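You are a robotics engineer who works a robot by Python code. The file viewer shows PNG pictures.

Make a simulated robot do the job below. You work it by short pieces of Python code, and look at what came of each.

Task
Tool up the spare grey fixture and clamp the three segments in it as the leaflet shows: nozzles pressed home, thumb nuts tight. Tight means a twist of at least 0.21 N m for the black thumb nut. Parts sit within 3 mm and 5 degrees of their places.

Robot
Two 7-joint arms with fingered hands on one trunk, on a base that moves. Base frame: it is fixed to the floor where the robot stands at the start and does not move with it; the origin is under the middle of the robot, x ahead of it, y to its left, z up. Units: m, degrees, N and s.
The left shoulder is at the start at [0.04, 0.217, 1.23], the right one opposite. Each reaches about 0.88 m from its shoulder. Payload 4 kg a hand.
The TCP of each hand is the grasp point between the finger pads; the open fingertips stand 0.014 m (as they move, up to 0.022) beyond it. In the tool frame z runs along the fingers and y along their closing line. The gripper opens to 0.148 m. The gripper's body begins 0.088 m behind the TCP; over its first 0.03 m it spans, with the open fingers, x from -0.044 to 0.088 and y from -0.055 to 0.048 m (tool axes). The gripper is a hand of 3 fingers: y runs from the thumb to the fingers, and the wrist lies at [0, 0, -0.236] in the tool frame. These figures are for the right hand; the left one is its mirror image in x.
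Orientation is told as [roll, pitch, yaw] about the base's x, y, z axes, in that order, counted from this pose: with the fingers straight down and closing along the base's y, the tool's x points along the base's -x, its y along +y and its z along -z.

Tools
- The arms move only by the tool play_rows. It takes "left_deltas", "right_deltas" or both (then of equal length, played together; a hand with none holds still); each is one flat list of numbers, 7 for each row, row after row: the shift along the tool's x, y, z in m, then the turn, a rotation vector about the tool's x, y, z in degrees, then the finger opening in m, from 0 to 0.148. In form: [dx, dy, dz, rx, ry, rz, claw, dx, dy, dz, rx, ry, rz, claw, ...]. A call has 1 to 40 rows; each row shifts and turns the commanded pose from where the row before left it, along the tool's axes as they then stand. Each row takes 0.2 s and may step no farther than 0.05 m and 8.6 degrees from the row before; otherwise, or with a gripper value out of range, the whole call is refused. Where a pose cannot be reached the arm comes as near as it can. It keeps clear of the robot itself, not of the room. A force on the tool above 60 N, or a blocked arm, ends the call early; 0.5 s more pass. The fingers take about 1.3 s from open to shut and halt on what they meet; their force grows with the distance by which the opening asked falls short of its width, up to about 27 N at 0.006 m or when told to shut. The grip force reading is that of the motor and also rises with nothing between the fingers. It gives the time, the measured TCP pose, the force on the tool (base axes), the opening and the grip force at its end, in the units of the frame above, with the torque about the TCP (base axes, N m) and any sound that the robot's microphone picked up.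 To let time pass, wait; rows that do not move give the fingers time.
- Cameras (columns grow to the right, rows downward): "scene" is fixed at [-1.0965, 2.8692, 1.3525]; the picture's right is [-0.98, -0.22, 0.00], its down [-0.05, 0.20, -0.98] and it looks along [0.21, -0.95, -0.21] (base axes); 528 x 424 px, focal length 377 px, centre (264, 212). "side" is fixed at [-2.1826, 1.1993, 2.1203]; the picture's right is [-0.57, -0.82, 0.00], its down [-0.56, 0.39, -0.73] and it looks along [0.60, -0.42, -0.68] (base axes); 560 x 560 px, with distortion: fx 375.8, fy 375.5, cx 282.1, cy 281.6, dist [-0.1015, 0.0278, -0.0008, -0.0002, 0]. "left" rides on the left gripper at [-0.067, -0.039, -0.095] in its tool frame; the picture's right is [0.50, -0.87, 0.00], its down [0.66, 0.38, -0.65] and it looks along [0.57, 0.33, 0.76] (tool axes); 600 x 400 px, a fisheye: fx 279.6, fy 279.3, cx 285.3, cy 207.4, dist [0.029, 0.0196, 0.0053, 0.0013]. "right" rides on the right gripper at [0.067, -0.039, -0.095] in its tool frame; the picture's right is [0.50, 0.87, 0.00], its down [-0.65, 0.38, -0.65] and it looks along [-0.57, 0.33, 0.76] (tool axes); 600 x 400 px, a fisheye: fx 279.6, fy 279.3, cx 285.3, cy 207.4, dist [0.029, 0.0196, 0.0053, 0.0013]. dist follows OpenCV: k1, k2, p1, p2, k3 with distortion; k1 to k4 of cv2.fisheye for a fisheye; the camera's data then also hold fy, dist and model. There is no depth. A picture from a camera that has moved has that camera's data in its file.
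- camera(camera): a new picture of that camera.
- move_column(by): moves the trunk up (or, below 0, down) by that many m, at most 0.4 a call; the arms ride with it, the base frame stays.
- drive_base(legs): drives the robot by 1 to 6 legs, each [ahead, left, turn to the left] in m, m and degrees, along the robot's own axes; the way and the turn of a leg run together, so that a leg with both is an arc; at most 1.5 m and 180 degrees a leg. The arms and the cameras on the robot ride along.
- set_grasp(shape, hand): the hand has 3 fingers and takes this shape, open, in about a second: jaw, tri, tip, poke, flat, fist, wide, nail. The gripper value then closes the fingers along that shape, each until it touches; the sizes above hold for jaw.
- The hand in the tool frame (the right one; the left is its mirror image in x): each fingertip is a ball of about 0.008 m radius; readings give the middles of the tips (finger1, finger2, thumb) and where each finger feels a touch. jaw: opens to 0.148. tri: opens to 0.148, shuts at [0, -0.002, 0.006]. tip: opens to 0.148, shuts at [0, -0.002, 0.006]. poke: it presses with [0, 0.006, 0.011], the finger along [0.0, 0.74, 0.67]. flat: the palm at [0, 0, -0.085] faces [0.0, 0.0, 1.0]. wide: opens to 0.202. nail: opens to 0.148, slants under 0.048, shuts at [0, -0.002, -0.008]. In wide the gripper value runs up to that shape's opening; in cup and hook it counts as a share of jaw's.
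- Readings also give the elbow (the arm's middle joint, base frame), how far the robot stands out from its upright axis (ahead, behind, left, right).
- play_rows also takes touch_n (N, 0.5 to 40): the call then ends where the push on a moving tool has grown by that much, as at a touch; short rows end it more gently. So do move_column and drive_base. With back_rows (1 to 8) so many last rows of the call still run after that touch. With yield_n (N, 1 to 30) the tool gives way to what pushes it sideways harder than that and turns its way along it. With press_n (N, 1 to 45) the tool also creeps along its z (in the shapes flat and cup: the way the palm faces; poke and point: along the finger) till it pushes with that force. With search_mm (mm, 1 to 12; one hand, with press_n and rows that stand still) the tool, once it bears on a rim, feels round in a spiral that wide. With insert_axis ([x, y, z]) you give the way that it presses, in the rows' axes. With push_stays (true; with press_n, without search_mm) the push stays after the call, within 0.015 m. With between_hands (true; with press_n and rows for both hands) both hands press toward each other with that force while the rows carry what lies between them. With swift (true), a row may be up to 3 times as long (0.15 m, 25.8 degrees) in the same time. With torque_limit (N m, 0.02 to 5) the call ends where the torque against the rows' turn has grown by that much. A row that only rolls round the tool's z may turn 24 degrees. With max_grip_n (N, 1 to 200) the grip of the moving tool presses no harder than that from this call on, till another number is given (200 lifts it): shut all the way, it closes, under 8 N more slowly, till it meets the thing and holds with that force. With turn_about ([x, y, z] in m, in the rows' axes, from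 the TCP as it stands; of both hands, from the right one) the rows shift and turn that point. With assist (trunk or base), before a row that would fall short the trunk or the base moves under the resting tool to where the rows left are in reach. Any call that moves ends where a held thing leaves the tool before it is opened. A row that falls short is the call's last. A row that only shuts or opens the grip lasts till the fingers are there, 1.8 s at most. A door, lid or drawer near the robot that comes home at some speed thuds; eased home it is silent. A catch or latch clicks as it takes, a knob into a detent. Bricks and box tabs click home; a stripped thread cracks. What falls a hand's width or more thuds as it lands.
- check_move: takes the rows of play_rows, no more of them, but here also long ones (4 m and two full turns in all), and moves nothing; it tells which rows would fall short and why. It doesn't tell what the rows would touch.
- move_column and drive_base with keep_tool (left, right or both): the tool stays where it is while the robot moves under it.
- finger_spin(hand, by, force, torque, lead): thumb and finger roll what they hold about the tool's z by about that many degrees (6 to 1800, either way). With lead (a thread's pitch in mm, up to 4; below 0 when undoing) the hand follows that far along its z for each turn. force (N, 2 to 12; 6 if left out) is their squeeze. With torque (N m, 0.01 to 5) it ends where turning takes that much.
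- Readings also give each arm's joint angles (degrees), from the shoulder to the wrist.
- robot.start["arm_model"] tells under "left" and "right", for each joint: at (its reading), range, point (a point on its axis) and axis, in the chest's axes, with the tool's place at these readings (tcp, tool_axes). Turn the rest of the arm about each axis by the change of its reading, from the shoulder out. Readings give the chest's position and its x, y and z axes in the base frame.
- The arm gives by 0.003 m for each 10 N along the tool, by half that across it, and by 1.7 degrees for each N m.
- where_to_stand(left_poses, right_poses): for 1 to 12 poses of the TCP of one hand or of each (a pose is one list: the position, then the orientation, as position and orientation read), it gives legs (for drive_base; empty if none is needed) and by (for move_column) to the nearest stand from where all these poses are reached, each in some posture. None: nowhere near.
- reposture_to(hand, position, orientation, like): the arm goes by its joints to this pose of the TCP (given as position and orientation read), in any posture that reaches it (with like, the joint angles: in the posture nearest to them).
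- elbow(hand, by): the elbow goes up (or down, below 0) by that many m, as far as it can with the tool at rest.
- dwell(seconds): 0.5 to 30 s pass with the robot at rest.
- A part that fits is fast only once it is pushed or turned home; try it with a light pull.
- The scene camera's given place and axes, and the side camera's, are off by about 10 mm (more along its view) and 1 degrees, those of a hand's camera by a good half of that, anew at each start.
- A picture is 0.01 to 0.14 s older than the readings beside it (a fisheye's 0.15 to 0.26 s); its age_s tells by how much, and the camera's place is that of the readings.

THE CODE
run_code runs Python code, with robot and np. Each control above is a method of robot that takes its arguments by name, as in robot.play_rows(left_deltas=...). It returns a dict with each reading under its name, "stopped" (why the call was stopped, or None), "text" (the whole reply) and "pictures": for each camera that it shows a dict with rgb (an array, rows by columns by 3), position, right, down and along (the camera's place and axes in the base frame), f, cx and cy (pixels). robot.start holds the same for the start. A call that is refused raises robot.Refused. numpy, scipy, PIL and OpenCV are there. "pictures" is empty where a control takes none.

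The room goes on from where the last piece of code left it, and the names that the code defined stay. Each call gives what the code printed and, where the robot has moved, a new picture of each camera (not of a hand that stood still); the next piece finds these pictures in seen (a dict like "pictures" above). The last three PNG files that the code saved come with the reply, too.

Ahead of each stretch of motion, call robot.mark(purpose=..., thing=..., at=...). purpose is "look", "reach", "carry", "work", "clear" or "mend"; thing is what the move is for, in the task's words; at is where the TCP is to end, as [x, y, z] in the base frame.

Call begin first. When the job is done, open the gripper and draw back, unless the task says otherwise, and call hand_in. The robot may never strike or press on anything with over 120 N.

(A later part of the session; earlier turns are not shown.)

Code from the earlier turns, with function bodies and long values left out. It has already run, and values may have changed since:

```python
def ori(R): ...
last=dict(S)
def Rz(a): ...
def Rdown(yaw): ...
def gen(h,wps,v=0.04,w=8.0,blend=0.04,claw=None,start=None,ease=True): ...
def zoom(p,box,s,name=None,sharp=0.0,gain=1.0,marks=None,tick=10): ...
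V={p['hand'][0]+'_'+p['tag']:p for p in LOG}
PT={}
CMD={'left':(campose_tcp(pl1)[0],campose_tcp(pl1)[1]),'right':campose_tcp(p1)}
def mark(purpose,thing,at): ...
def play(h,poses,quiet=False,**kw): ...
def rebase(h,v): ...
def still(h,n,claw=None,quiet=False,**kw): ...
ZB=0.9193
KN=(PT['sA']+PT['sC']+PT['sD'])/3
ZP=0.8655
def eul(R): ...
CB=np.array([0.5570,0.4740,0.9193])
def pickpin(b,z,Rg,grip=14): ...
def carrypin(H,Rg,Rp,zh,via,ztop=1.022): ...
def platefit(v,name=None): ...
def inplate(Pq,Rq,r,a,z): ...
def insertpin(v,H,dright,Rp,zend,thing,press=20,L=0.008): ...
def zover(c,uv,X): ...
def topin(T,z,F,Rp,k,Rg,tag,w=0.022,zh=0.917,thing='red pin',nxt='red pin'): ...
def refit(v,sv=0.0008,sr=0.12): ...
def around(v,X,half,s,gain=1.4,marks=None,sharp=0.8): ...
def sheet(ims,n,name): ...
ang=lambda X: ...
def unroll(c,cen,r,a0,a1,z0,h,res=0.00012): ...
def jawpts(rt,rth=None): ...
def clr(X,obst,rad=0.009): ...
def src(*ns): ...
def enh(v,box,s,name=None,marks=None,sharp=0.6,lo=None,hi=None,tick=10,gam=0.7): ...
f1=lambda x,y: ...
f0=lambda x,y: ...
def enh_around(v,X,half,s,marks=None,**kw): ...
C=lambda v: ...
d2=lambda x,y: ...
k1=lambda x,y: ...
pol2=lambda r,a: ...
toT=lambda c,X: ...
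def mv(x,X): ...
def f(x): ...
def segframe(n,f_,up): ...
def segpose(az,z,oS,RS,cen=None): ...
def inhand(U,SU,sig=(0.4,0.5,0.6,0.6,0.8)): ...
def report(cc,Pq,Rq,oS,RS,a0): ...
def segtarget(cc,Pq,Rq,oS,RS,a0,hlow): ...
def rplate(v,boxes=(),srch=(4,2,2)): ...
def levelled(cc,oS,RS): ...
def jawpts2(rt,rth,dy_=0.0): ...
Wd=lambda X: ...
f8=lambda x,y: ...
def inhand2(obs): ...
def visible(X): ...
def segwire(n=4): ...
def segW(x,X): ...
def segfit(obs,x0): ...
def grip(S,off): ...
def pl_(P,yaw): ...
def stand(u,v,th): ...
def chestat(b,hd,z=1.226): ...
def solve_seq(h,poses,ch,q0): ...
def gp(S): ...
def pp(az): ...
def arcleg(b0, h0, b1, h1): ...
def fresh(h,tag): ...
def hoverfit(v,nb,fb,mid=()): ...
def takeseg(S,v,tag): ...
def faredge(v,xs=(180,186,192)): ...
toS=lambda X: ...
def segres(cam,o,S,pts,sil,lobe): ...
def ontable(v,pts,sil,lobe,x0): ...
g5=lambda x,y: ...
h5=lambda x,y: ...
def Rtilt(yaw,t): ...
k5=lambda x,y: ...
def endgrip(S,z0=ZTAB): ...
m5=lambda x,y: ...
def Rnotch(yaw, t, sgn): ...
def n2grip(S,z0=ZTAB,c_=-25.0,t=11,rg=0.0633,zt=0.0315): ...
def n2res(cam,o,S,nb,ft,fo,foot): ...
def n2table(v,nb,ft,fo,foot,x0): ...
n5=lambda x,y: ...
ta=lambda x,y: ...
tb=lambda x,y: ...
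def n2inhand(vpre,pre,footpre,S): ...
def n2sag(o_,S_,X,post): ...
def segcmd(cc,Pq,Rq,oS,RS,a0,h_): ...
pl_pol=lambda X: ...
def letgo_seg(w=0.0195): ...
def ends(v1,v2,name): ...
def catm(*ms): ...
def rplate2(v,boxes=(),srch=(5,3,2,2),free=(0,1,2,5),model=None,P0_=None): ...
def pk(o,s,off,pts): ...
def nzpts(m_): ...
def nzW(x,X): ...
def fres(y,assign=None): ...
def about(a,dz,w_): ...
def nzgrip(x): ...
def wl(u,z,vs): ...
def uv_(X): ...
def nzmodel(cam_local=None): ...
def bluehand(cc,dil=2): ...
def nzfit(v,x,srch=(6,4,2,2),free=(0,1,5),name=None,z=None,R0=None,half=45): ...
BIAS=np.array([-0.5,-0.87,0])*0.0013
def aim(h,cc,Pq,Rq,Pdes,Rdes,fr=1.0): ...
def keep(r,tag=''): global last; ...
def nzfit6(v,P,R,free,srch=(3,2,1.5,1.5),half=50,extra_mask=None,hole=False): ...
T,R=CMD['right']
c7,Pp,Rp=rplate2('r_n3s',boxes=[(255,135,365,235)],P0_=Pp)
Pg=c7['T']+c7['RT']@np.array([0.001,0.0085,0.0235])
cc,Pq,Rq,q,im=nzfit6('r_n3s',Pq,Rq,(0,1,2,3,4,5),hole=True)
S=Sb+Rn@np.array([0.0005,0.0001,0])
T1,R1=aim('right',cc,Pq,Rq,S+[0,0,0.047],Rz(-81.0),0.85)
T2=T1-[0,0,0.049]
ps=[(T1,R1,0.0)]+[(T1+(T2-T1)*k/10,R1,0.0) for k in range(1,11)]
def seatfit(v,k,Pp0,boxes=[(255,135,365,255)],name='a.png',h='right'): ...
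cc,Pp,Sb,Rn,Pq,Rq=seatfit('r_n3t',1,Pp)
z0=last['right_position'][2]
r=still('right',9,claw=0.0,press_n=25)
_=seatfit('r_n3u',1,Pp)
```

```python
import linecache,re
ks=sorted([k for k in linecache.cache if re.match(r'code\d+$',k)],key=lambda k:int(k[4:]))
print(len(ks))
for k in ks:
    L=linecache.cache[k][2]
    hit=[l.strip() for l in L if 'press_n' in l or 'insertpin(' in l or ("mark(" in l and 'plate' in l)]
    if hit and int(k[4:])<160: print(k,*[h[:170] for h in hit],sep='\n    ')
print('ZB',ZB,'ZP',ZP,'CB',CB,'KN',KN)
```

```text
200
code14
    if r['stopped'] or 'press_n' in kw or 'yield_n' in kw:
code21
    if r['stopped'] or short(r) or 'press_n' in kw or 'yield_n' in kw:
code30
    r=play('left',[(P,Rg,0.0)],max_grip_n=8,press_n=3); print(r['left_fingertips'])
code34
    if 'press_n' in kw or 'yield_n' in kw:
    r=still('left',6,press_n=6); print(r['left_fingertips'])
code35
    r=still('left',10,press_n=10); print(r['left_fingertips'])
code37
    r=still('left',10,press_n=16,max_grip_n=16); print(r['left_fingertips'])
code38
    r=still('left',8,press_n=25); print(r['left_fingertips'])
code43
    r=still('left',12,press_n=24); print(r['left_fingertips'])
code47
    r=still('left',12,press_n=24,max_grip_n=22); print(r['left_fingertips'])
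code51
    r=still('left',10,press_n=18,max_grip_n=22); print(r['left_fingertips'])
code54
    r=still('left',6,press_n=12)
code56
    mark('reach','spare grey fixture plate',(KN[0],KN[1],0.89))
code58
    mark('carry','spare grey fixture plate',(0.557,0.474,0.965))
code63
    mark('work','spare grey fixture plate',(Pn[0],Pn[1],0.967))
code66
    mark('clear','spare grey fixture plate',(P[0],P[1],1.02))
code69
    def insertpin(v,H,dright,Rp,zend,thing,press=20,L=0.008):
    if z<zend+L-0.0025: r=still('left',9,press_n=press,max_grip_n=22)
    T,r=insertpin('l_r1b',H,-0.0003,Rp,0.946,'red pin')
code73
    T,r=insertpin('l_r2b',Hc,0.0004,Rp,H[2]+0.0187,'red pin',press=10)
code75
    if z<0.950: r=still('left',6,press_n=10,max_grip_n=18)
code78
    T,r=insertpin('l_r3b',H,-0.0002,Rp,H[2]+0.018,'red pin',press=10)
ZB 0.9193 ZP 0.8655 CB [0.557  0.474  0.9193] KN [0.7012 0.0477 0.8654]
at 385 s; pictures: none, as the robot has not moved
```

```python
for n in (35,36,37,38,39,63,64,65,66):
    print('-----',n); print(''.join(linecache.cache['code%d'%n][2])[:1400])
```

```text
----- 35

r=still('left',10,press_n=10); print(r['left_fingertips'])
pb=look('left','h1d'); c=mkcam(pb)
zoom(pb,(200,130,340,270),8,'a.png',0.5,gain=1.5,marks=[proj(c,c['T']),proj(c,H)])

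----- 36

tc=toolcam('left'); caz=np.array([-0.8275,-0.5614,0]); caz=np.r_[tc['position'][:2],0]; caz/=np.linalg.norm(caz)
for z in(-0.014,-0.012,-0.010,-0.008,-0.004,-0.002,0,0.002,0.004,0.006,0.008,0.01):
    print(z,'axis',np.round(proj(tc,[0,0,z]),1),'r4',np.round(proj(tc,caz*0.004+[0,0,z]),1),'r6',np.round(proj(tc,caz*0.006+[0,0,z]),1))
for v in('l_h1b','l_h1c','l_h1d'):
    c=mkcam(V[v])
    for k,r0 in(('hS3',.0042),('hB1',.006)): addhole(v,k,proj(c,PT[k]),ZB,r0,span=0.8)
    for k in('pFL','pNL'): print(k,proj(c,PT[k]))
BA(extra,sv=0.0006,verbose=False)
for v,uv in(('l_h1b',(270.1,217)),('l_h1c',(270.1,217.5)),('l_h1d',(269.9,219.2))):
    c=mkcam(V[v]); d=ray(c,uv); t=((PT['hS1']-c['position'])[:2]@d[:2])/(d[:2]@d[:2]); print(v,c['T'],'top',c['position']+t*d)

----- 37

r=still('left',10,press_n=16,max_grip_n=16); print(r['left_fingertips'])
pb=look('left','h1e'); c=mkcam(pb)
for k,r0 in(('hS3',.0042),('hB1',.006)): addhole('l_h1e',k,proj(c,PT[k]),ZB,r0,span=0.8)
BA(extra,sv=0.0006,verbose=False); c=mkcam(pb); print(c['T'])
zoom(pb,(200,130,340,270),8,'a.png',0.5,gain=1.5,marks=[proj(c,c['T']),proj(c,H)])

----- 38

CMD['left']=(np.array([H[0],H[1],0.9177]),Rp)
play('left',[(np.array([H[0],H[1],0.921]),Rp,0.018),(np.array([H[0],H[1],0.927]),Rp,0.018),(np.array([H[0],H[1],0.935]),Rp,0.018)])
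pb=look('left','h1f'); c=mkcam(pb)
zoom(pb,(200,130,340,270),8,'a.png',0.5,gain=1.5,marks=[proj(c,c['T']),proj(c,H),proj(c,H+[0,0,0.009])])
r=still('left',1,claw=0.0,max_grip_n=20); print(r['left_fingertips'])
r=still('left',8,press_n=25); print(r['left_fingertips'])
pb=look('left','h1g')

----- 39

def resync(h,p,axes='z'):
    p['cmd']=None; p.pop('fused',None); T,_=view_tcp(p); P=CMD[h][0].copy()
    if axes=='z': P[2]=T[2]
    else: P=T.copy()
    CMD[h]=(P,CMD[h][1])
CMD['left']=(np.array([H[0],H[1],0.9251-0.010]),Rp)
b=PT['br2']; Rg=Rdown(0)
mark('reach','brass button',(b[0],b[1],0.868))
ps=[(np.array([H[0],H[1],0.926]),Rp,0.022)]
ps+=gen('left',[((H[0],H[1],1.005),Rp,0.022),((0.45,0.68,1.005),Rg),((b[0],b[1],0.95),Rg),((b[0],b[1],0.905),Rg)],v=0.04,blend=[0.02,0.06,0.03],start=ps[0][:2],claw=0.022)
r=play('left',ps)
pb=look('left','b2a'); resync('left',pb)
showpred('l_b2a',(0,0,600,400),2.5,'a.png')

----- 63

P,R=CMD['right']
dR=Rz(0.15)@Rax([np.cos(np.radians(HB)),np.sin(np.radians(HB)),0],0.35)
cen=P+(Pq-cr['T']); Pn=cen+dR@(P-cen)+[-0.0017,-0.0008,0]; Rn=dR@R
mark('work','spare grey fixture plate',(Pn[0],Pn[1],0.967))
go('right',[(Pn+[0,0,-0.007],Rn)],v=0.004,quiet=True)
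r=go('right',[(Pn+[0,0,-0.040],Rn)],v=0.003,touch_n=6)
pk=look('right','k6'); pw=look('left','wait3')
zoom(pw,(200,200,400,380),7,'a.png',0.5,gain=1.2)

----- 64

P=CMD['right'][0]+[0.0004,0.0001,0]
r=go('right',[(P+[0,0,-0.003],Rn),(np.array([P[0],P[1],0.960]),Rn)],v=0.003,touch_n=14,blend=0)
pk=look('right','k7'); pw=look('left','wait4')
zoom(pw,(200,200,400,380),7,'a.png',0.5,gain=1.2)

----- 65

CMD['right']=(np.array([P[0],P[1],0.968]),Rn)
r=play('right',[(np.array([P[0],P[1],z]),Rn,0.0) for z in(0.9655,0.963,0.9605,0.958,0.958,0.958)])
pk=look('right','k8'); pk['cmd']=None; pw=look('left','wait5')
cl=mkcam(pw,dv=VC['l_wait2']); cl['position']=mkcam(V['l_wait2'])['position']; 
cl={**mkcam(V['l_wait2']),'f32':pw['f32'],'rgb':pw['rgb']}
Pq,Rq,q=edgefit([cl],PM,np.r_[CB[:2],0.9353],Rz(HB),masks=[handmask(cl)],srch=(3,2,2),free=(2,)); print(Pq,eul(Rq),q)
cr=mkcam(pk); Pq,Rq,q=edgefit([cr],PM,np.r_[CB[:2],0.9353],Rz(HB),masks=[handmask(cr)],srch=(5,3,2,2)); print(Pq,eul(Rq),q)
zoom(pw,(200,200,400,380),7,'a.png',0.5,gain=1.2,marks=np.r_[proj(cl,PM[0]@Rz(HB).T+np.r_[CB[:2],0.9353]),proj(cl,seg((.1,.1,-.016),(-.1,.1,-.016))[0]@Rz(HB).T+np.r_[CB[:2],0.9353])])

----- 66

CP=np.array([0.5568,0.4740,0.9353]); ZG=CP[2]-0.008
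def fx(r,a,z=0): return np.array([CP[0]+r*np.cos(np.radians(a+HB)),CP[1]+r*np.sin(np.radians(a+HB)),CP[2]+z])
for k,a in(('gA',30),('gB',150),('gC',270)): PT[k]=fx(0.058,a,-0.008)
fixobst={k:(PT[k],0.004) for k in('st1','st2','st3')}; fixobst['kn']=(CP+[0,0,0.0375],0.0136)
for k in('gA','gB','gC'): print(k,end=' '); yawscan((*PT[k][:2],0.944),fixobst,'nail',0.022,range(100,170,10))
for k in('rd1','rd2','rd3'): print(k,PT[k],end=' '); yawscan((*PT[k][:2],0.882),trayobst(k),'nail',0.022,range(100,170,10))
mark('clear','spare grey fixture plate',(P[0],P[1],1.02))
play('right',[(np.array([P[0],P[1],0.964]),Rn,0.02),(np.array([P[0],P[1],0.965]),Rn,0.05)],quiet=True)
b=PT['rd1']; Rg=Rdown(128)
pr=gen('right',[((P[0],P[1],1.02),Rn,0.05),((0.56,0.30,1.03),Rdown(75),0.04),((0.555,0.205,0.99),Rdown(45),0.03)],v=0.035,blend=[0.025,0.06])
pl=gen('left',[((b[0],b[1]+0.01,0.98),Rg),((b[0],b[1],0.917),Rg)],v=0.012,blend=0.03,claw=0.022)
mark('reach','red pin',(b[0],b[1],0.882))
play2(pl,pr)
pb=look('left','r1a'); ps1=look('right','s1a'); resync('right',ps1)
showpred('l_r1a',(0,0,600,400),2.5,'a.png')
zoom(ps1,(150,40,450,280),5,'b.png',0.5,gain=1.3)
at 385 s; pictures: none, as the robot has not moved
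```

```python
cc,Pp,Sb,Rn,Pq,Rq=_
T=cc['T'].copy(); R=CMD['right'][1]
CMD['right']=(T-[0.0005,0.002,0.0127],R)
Rv=Rdown(188.8); Sc=Sb+Rn@[0.0006,0.0002,0]+Rv@BIAS+[-0.0008,-0.0008,0]
zt=Sb[2]+0.0231+0.014+0.002
mark('mend','blue nozzle',(Sc[0],Sc[1],zt-0.004))
ps=[(T+[0,-0.001,-0.004],R,0.0),(T+[0,0,0.002],R,0.0),(T+[0,0,0.003],R,0.036)]
p2=gen('right',[(np.r_[T[:2]*0.7+Sc[:2]*0.3,T[2]+0.014],R),(np.r_[Sc[:2],zt+0.001],Rv)],v=0.010,blend=0.006,start=(ps[-1][0],R),claw=0.036)
ps+=[(a,b,0.036) for a,b,_ in p2]+[(np.r_[Sc[:2],zt+0.001],Rv,0.016),(np.r_[Sc[:2],zt+0.001],Rv,0.016)]
r=play('right',ps)
print(r['right_fingertips'])
fresh('right','n3v')
cc,Pp,Sb,Rn,Pq,Rq=seatfit('r_n3v',1,Pp,boxes=[(245,110,345,215)])
```

```text
t=388.5 right pos=[0.5451, 0.5553, 0.9789] ori=[0.2, 0.3, -171.2] F=[-0.4, -0.1, 0.7] T=[0.01, 0.02, -0.02] w=0.0165 g=6.0 | stopped: None | J [98.7, 41.4, -102.3, 112.5, -116.7, 98.1, 4.9] 
   right_mean force: [0.6, 1.3, 0.17] 
   right_touch: [[0.001, -0.0009, 0.0015], [-0.0028, -0.0005, 0.0016], [-0.0008, -0.0079, 0.0047]] 
   right joints allow a turn about the tool's z of: [200.0, -180.0]
[[0.005, 0.004, 0.0013], [-0.0057, 0.0042, 0.0023], [-0.0004, -0.0134, 0.0041]]
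 look n3v cam-cmd mm [ 2.08 -1.77 -0.31] deg [-0.23 -0.27  0.02] | read-cmd [ 1.77 -2.19  2.58] [-0.15 -0.33 -0.  ]
plate [0.4 0.3 0.5] [0.   0.   8.96] (78, 117, 0.35)
 on plate [ 0.6 -0.3  0. ] [ 0.    0.   -2.59] (98, 118, 0.15)
 free [ 0.8 -0.7 -1. ] [ 0.17  0.09 -2.44] (98, 121, 0.17) in tool [-0.6 -2.9 40.7]
at 389 s; pictures: scene, right, side, a.png
```

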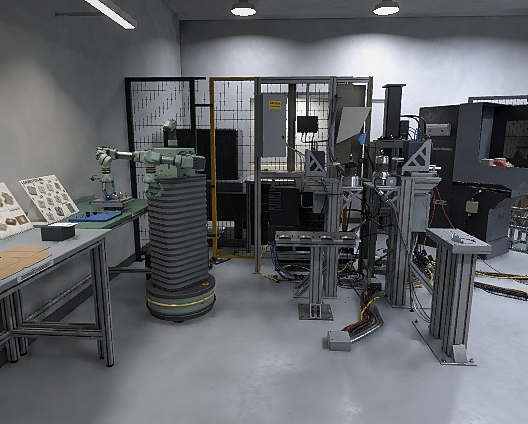

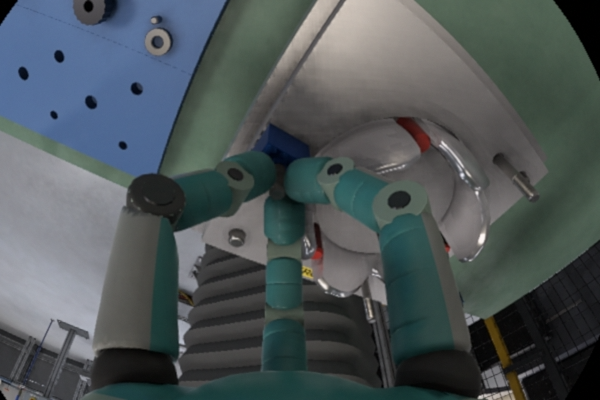

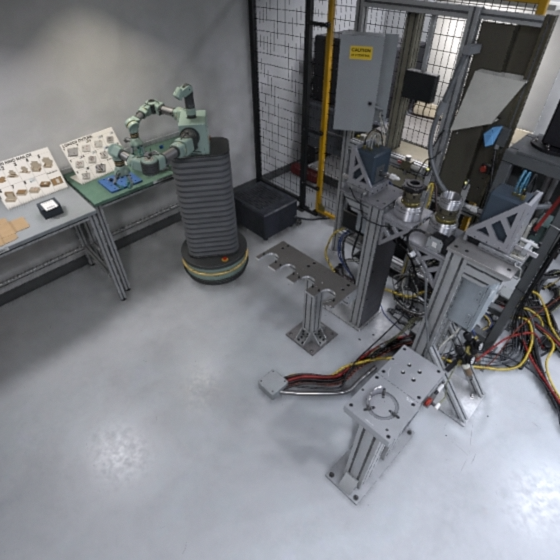

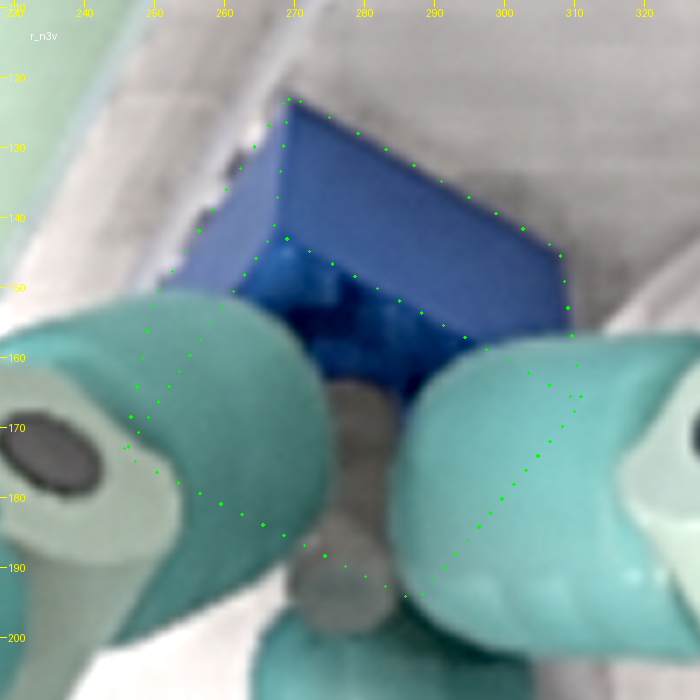

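```python
rebase('right','r_n3v'); T,R=CMD['right']
T1=T+R@np.array([-0.0009,-0.0028,0])
r=play('right',[(T1,R,0.0198)]*3)
print(r['right_fingertips'])
fresh('right','n3w')
cc,Pp,Sb,Rn,Pq,Rq=seatfit('r_n3w',1,Pp,boxes=[(245,110,345,215)])
```

```text
t=389.8 right pos=[0.5436, 0.5581, 0.9786] ori=[0.3, 0.3, -171.2] F=[-0.8, 0.9, 0.0] T=[-0.01, 0.01, 0.02] w=0.0197 g=0.1 | stopped: None | J [98.7, 40.8, -102.3, 111.9, -116.5, 98.1, 4.8] 
   right_mean force: [0.26, 0.28, 0.43] 
   right joints allow a turn about the tool's z of: [200.0, -180.0]
[[0.0149, 0.0096, 0.0065], [-0.0158, 0.009, 0.0058], [0.0, -0.0175, 0.0067]]
 look n3w cam-cmd mm [ 0.55 -1.65 -1.43] deg [-0.32 -0.23  0.03] | read-cmd [ 0.78 -1.39  1.83] [-0.25 -0.34 -0.  ]
plate [ 0.6 -0.1  0.7] [0.   0.   8.93] (74, 118, 0.35)
 on plate [ 0.8 -0.2  0. ] [ 0.    0.   -2.21] (129, 156, 0.23)
 free [ 0.7 -0.4 -0.2] [-0.25  0.49 -2.19] (130, 157, 0.24) in tool [ 0.3 -0.5 40.7]
at 390 s; pictures: scene, side, a.png
```

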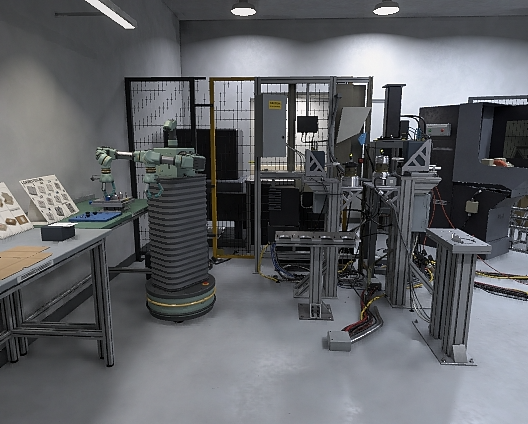

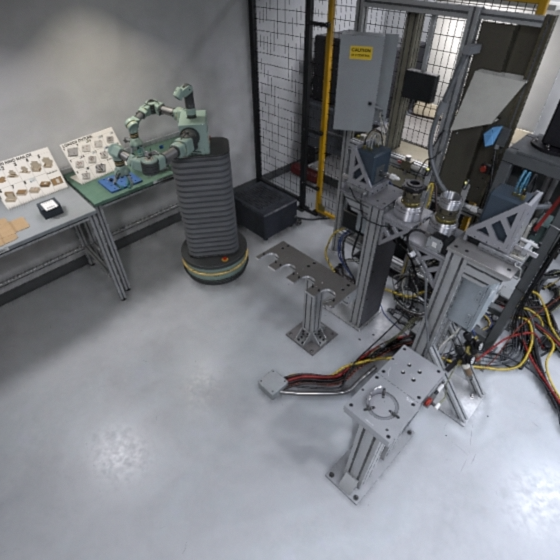

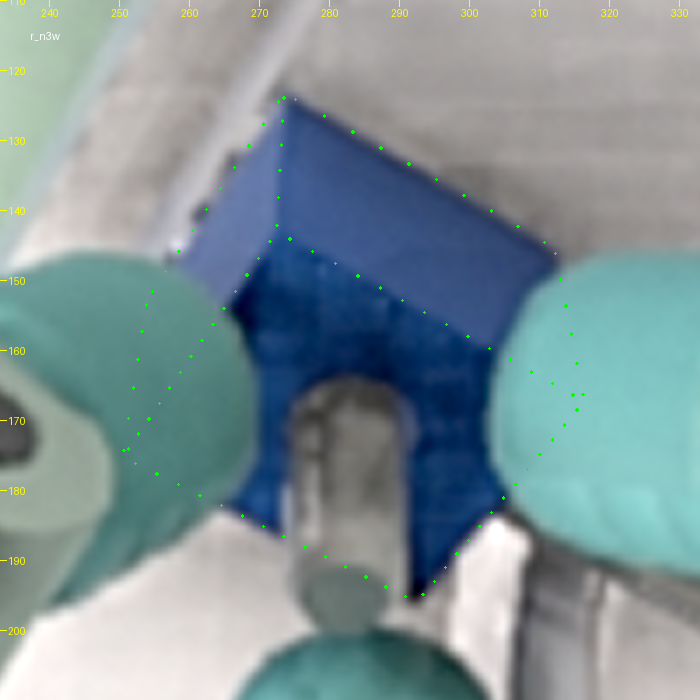

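```python
mark('work','blue nozzle',CMD['right'][0]-[0,0,0.009])
z0=last['right_position'][2]
r=still('right',12,claw=0.0198,press_n=42); print(r['right_fingertips'],'sunk',z0-r['right_position'][2])
fresh('right','n3x'); print(last['right_mean force'],last['right_fingertips'],last['right_touch'])
_=seatfit('r_n3x',1,Pp,boxes=[(245,110,345,215)])
```

```text
t=392.9 right pos=[0.5418, 0.5592, 0.9477] ori=[0.0, 0.5, -171.2] F=[0.7, -0.5, 41.5] T=[-0.35, -0.03, -0.02] w=0.0273 g=27.3 | stopped: None | J [94.9, 40.3, -103.1, 110.6, -119.1, 95.2, 5.9] 
   right_mean force: [1.08, 0.28, 19.72] 
   right_touch: [[0.0115, 0.0091, 0.007], [-0.0107, 0.0086, 0.0078], [0.0005, -0.0119, 0.0055]] 
   right joints allow a turn about the tool's z of: [200.0, -180.0]
[[0.0172, 0.0077, 0.002], [-0.0148, 0.0082, 0.0024], [0.0008, -0.017, 0.0049]] sunk 0.03070000000000006
 look n3x cam-cmd mm [ 0.14  1.14 -0.95] deg [-0.01 -0.43 -0.03] | read-cmd [-1.22 -0.09  0.  ] [ 0.06 -0.4   0.  ]
[0.9, -0.98, 41.82] [[0.0162, 0.0078, 0.0026], [-0.0148, 0.0082, 0.0024], [0.0008, -0.017, 0.0049]] [[0.0116, 0.0094, 0.0074], [-0.0119, 0.0087, 0.0087], [0.0005, -0.0116, 0.0053]]
plate [ 1.  -1.2  0.7] [0.   0.   8.96] (80, 120, 0.28)
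 on plate [ 1.1 -0.5  0. ] [ 0.    0.   -0.08] (116, 195, 0.4)
 free [ 1.6 -0.3  0.2] [ 0.82 -1.43  0.01] (154, 200, 0.25) in tool [ 0.8  2.5 11.5]
at 393 s; pictures: scene, right, side, a.png
```

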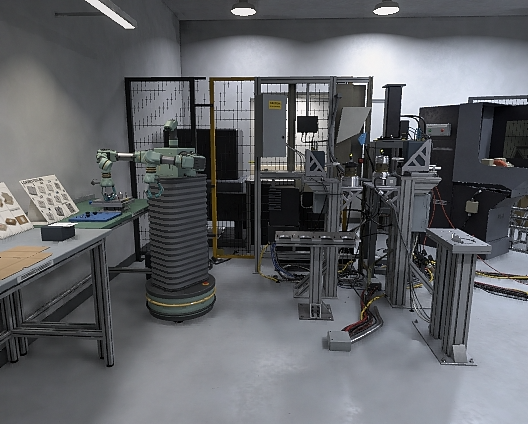

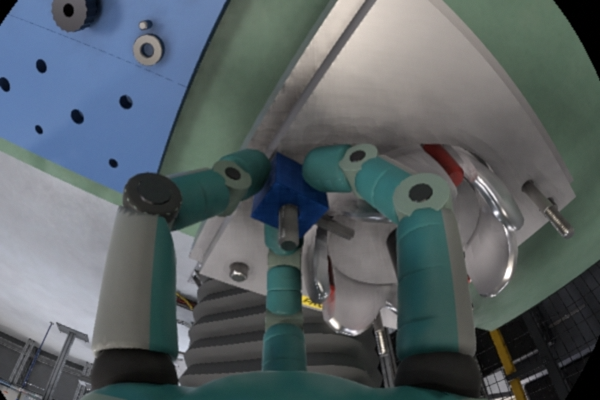

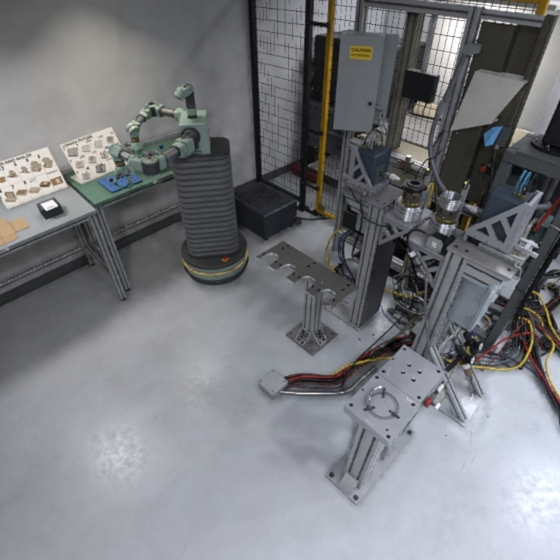

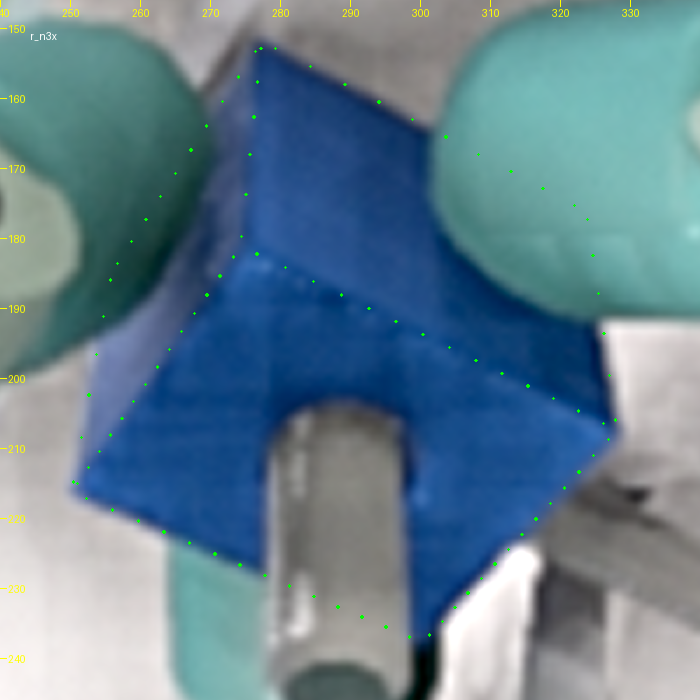

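```python
T,R=CMD['right']; zc=_[0]['T'][2]
P=lambda z: np.array([T1[0],T1[1],z])
CMD['right']=(P(zc-0.0225),R)
mark('mend','blue nozzle',P(0.975))
ps=[(P(zc-0.011),R,0.0198),(P(zc+0.001),R,0.0198),(P(zc+0.004),R,0.033),(P(zc+0.014),R,0.033),(P(zc+0.026),R,0.033),(P(0.9825),R,0.033),(P(0.9835),R,0.0105),(P(0.9835),R,0.0105),(P(0.981),R,0.0105),(P(0.977),R,0.0105)]
r=play('right',ps)
print(r['right_fingertips'])
fresh('right','n3y')
cc,Pp,Sb,Rn,Pq,Rq=seatfit('r_n3y',1,Pp,boxes=[(245,110,345,215)])
```

```text
t=396.0 right pos=[0.5426, 0.5583, 0.9819] ori=[0.1, 0.3, -170.9] F=[0.7, -0.2, -0.4] T=[0.04, 0.01, 0.02] w=0.0104 g=6.3 | stopped: None | J [98.9, 41.0, -101.8, 112.1, -116.5, 98.5, 4.6] 
   right_touch: [-, -, [0.0022, -0.0053, 0.0066]] 
   right joints allow a turn about the tool's z of: [200.0, -180.0]
[[0.0105, 0.0057, 0.0048], [-0.0103, 0.0053, 0.0058], [-0.0002, -0.0127, 0.0059]]
 look n3y cam-cmd mm [ 0.39 -1.81  2.81] deg [-0.09 -0.06  0.18] | read-cmd [-0.52 -2.49  4.5 ] [-0.15 -0.33  0.2 ]
plate [ 0.6 -1.  -0.4] [0.   0.   9.08] (82, 120, 0.3)
 on plate [ 0.2 -0.6  0. ] [0.   0.   0.68] (104, 125, 0.17)
 free [ 0.8 -1.6 -2.4] [ 0.24 -0.05  1.05] (103, 129, 0.16) in tool [ 0.  -0.3 44.2]
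at 396 s; pictures: scene, right, side, a.png
```

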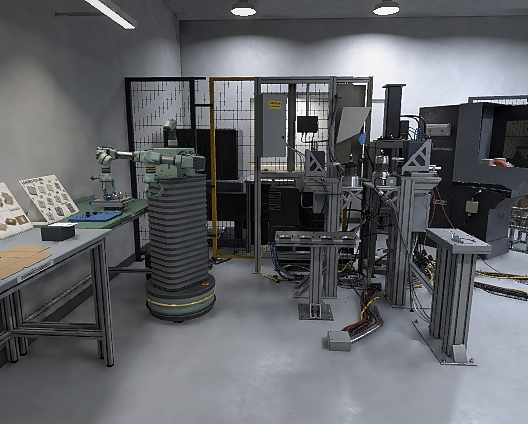

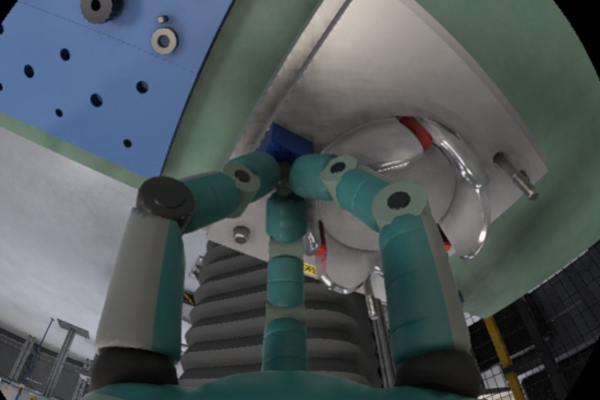

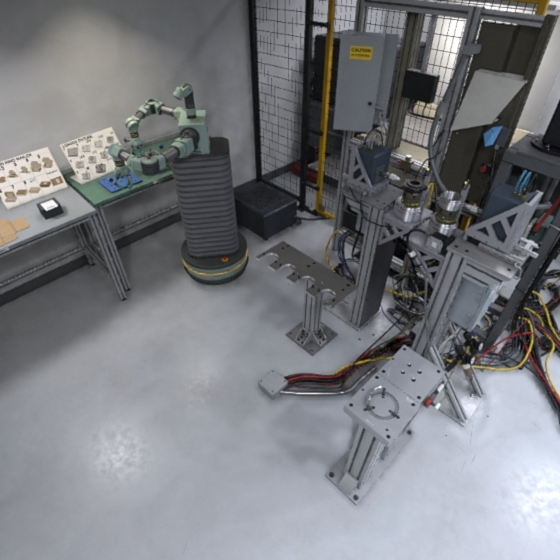

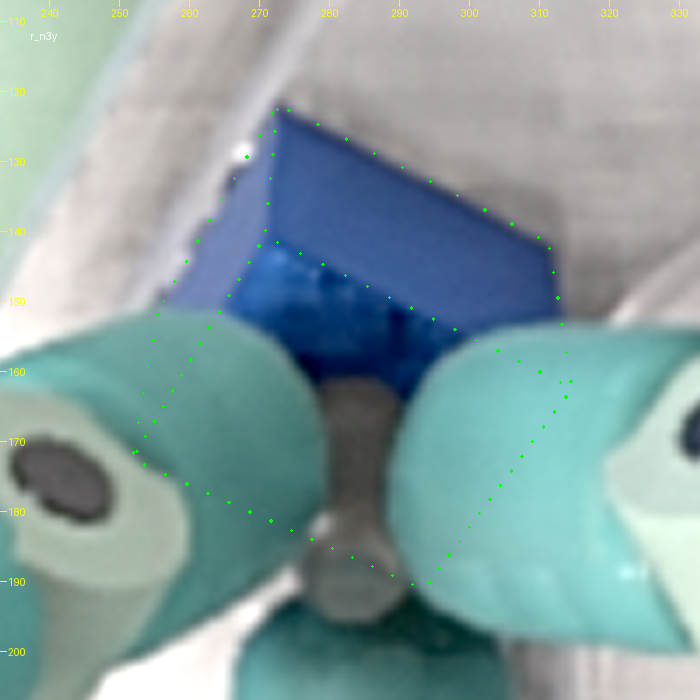

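```python
T,R=CMD['right']
mark('work','blue nozzle',T-[0,0,0.012])
z0=last['right_position'][2]
r=play('right',[(T+R@np.array([0,-0.0007,0.004]),R,0.0105),(T+R@np.array([0,-0.0007,0.008]),R,0.0105)],quiet=True)
r=still('right',7,claw=0.0105,press_n=28); print(r['right_fingertips'],'sunk',z0-r['right_position'][2])
if 'heard' not in r:
    r=still('right',8,claw=0.020,press_n=45); print(r['right_fingertips'],'sunk',z0-r['right_position'][2])
fresh('right','n3z'); print(last['right_mean force'],last['right_fingertips'],last['right_touch'])
_=seatfit('r_n3z',1,Pp,boxes=[(245,110,345,215)])
```

```text
t=399.1 right pos=[0.5422, 0.5606, 0.9727] ori=[-0.6, 0.4, -171.1] F=[1.8, -0.2, 23.3] T=[0.08, -0.03, 0.02] w=0.0136 g=12.6 | stopped: None | J [97.6, 41.0, -101.9, 112.0, -117.6, 97.3, 5.3] 
   right_mean force: [0.94, -0.43, 18.79] 
   right_touch: [[0.0053, 0.0045, 0.0075], [-0.0035, 0.0031, 0.0074], [0.0007, -0.0069, 0.0087]] 
   right joints allow a turn about the tool's z of: [200.0, -180.0]
[[0.008, 0.0059, 0.0026], [-0.0065, 0.005, 0.0033], [0.0003, -0.0092, 0.0033]] sunk 0.00880000000000003
t=401.8 right pos=[0.5419, 0.5602, 0.9729] ori=[-0.6, 0.4, -171.1] F=[2.0, 0.2, 23.5] T=[0.05, -0.04, -0.02] w=0.0175 g=0.0 | stopped: None | J [97.6, 41.0, -101.9, 112.0, -117.6, 97.3, 5.3] 
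   right_mean force: [1.12, 0.41, 21.62] 
   right_touch: [[0.0074, 0.0062, 0.0109], [-0.0073, 0.0053, 0.0115], [-0.0009, -0.0115, 0.0115]] 
   right joints allow a turn about the tool's z of: [200.0, -180.0]
[[0.0101, 0.0075, 0.0031], [-0.0098, 0.0054, 0.0028], [0.0001, -0.0118, 0.0027]] sunk 0.008600000000000052
 look n3z cam-cmd mm [ 0.18  2.41 -1.16] deg [ 0.81  0.06 -0.18] | read-cmd [-0.85  3.02 -0.11] [ 0.81  0.03 -0.1 ]
[0.57, -0.21, 23.98] [[0.0101, 0.0075, 0.0031], [-0.0098, 0.0054, 0.0028], [0.0001, -0.0118, 0.0027]] [[0.0072, 0.0072, 0.0117], [-0.0075, 0.0058, 0.0127], [-0.0013, -0.0115, 0.012]]
plate [ 1.1 -1.6  0.9] [0. 0. 9.] (78, 120, 0.34)
 on plate [ 0.3 -0.8  0. ] [0.   0.   0.97] (89, 116, 0.21)
 free [ 0.6 -1.3 -1.1] [-0.04  0.23  1.19] (93, 118, 0.16) in tool [ 0.6  1.7 36.3]
at 402 s; pictures: scene, right, side, a.png
```

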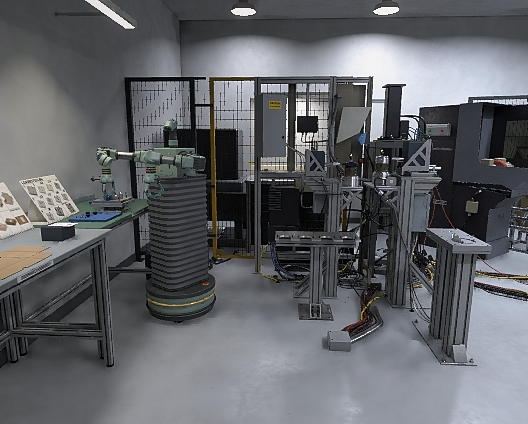

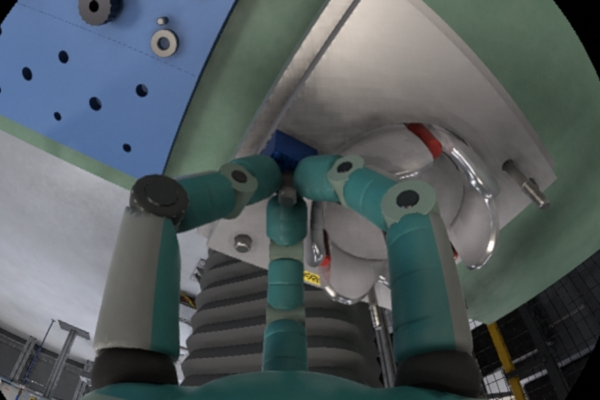

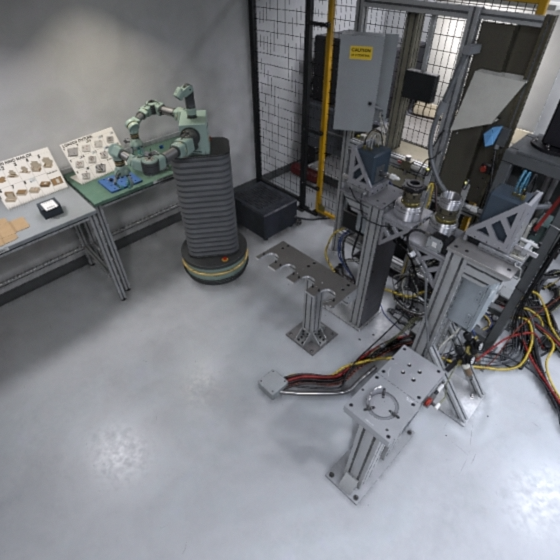

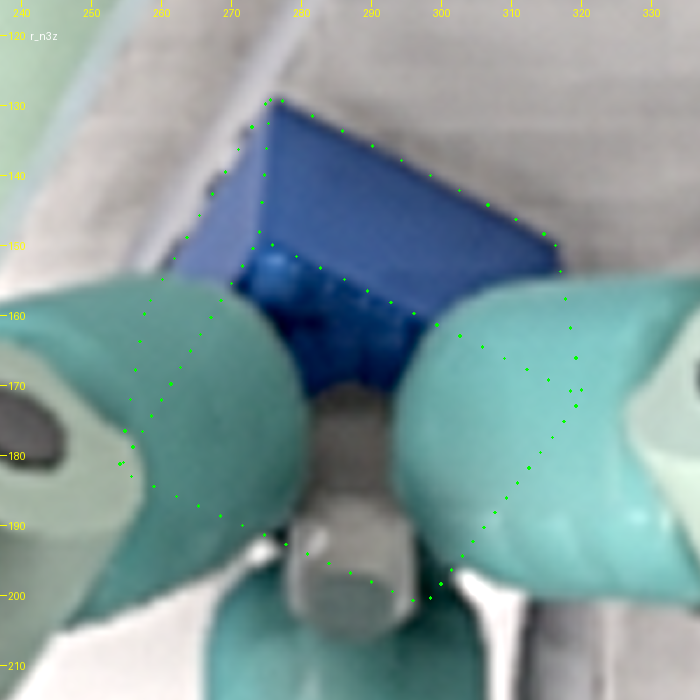

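```python
T,R=CMD['right']
r=play('right',[(T-[0,0,d],R,0.020) for d in (0.004,0.008,0.012,0.015,0.015,0.015)]); print(r['right_fingertips'])
fresh('right','n3aa'); print(last['right_mean force'],last['right_fingertips'],last['right_touch'])
_=seatfit('r_n3aa',1,Pp,boxes=[(245,110,345,215)])
```

```text
t=404.0 right pos=[0.5427, 0.5602, 0.9695] ori=[-1.2, 0.6, -171.1] F=[0.8, -1.3, 46.8] T=[-0.01, -0.03, -0.04] w=0.0241 g=19.0 | stopped: None | J [96.9, 41.0, -101.9, 111.5, -118.2, 96.5, 5.3] 
   right_mean force: [0.66, -1.7, 47.37] 
   right_touch: [[0.0034, 0.0045, 0.0043], [-0.0029, 0.0023, 0.0037], [-0.0004, -0.0058, 0.0046]] 
   right joints allow a turn about the tool's z of: [200.0, -180.0]
[[0.0081, 0.0069, 0.001], [-0.0074, 0.0048, 0.0006], [-0.0001, -0.0083, -0.0015]]
 look n3aa cam-cmd mm [0.62 3.03 9.98] deg [ 1.44 -0.08 -0.04] | read-cmd [-0.05  2.92 11.59] [ 1.43 -0.08 -0.09]
[0.25, -1.47, 46.99] [[0.0081, 0.0069, 0.001], [-0.0077, 0.0044, 0.0], [-0.0001, -0.0083, -0.0015]] [[0.0041, 0.0041, 0.0043], [-0.003, 0.0036, 0.0031], [-0.0011, -0.0062, 0.0053]]
plate [ 1.7 -1.5  0.8] [0.   0.   9.07] (80, 118, 0.25)
 on plate [ 0.5 -1.   0. ] [0.   0.   1.12] (98, 109, 0.18)
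 free [ 0.7 -1.5 -1.3] [0.82 0.16 0.84] (94, 109, 0.15) in tool [ 0.1  3.4 32.5]
at 405 s; pictures: scene, right, side, a.png
```

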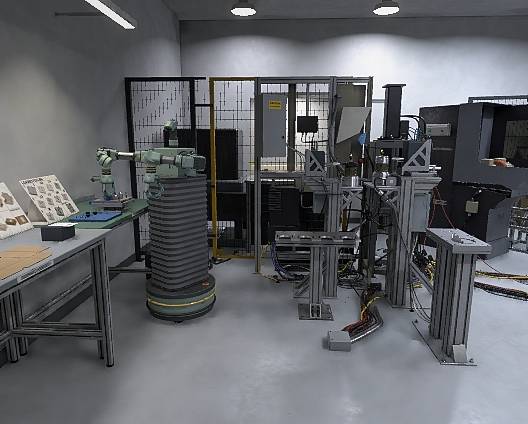

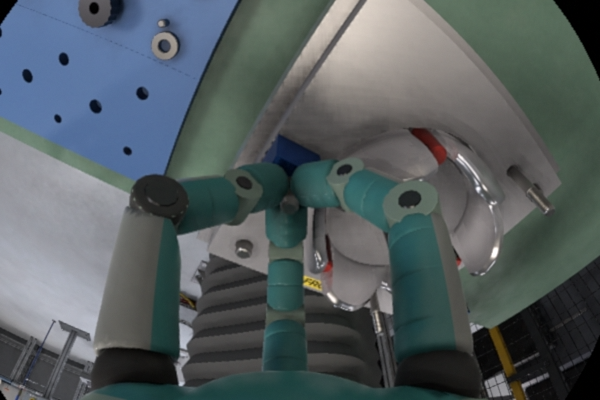

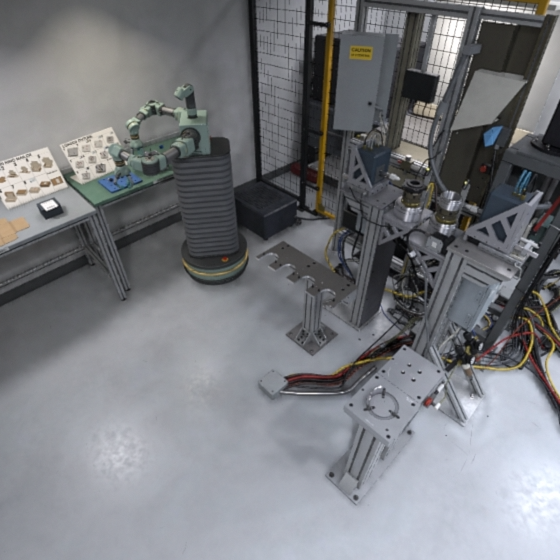

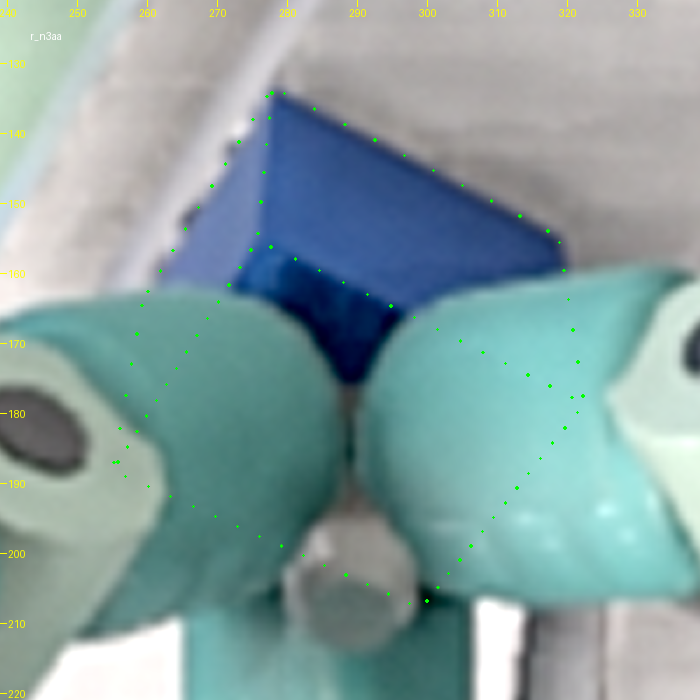

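```python
r=still('right',4,claw=0.0272); print(r['right_fingertips'])
fresh('right','n3ab'); print(last['right_mean force'],last['right_fingertips'],last['right_touch'])
_=seatfit('r_n3ab',1,Pp,boxes=[(245,110,345,215)])
```

```text
t=407.9 right pos=[0.5415, 0.5602, 0.9734] ori=[-1.1, 0.6, -171.1] F=[-0.3, 0.4, 4.3] T=[0.0, -0.03, -0.02] w=0.0268 g=0.0 | stopped: None | J [97.7, 41.1, -101.7, 112.8, -118.1, 97.2, 6.1] 
   right_mean force: [-0.33, -0.31, 1.65] 
   right_touch: [[0.01, 0.0116, 0.0119], -, -] 
   right joints allow a turn about the tool's z of: [200.0, -180.0]
[[0.0142, 0.0093, 0.0039], [-0.0168, 0.0099, 0.0048], [-0.0006, -0.0185, 0.004]]
 look n3ab cam-cmd mm [-0.88  3.78 14.41] deg [ 1.27 -0.09 -0.18] | read-cmd [-1.55  3.22 15.89] [ 1.33 -0.09 -0.09]
[-1.3, 0.39, 4.66] [[0.0142, 0.0093, 0.0039], [-0.0162, 0.009, 0.0046], [-0.0006, -0.0185, 0.004]] [[0.0103, 0.0111, 0.0128], None, None]
plate [ 1.  -0.6  0.8] [0.   0.   8.94] (73, 116, 0.33)
 on plate [ 0.8 -0.2  0. ] [0.   0.   1.23] (108, 152, 0.23)
 free [ 0.4 -0.2  0.6] [-1.59  0.59  0.93] (122, 152, 0.23) in tool [ 1.9  3.5 37. ]
at 408 s; pictures: scene, right, side, a.png
```

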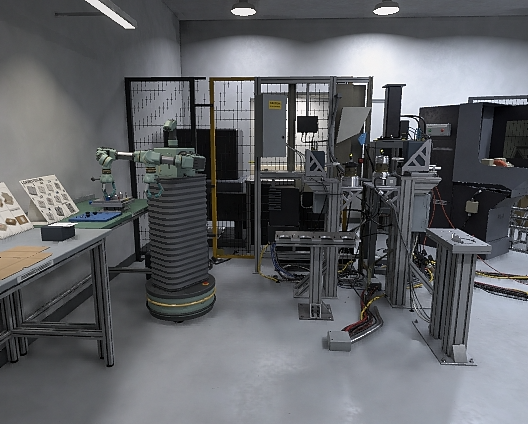

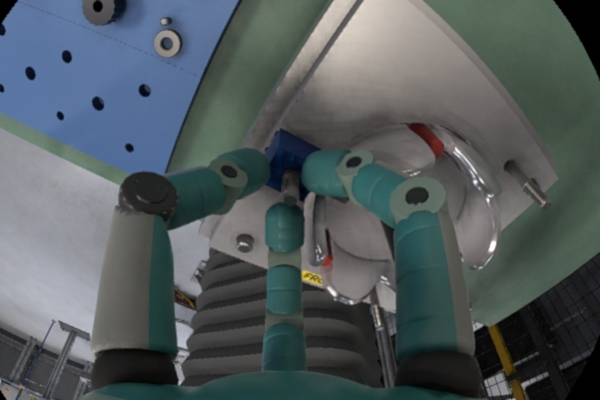

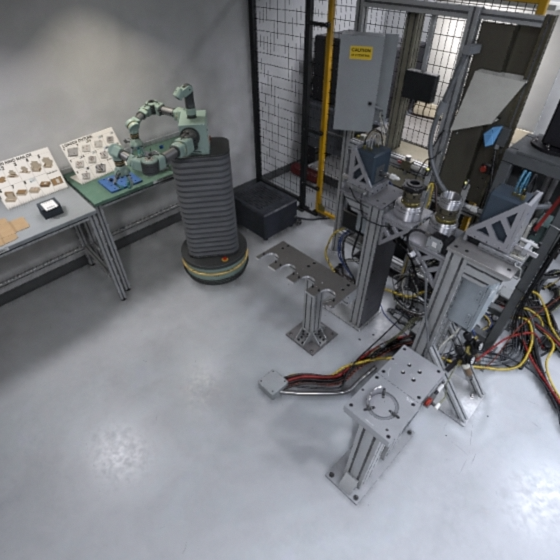

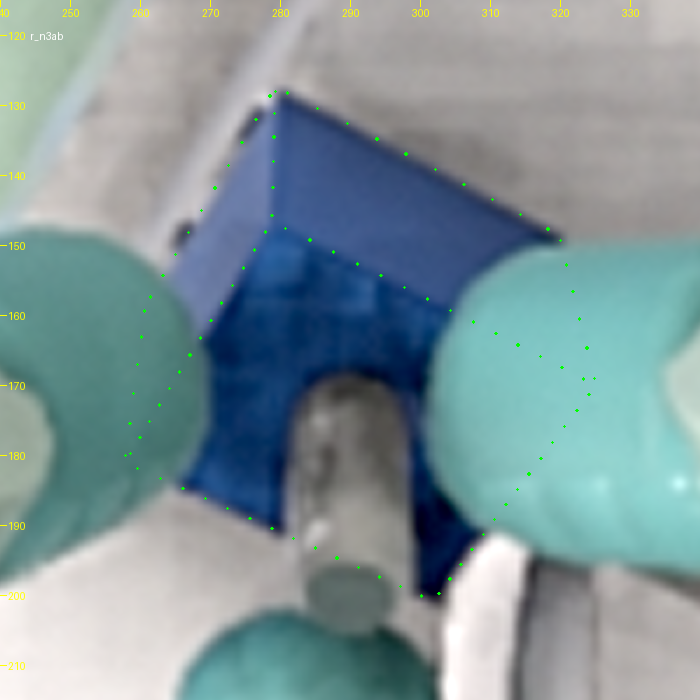

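```python
ims=[]
for v,k in (('l_b1a','br1'),('l_b2a','br2'),('l_b3a','br3')):
    im,o=enh_around(v,PT[k],28,9); ims.append(im)
for v,k in (('l_d1b','hS1'),('l_d2b','hS1'),('l_d2b','hS2')):
    try:
        im,o=enh_around(v,PT[k],28,9); ims.append(im)
    except Exception as e: print(v,k,e)
sheet(ims,3,'a.png')
zoom(V['l_leaf1'],(275,205,385,295),8,None,0.8,1.15,tick=0).rotate(180).save('b.png')
```

```text
at 408 s; pictures: a.png, b.png
```

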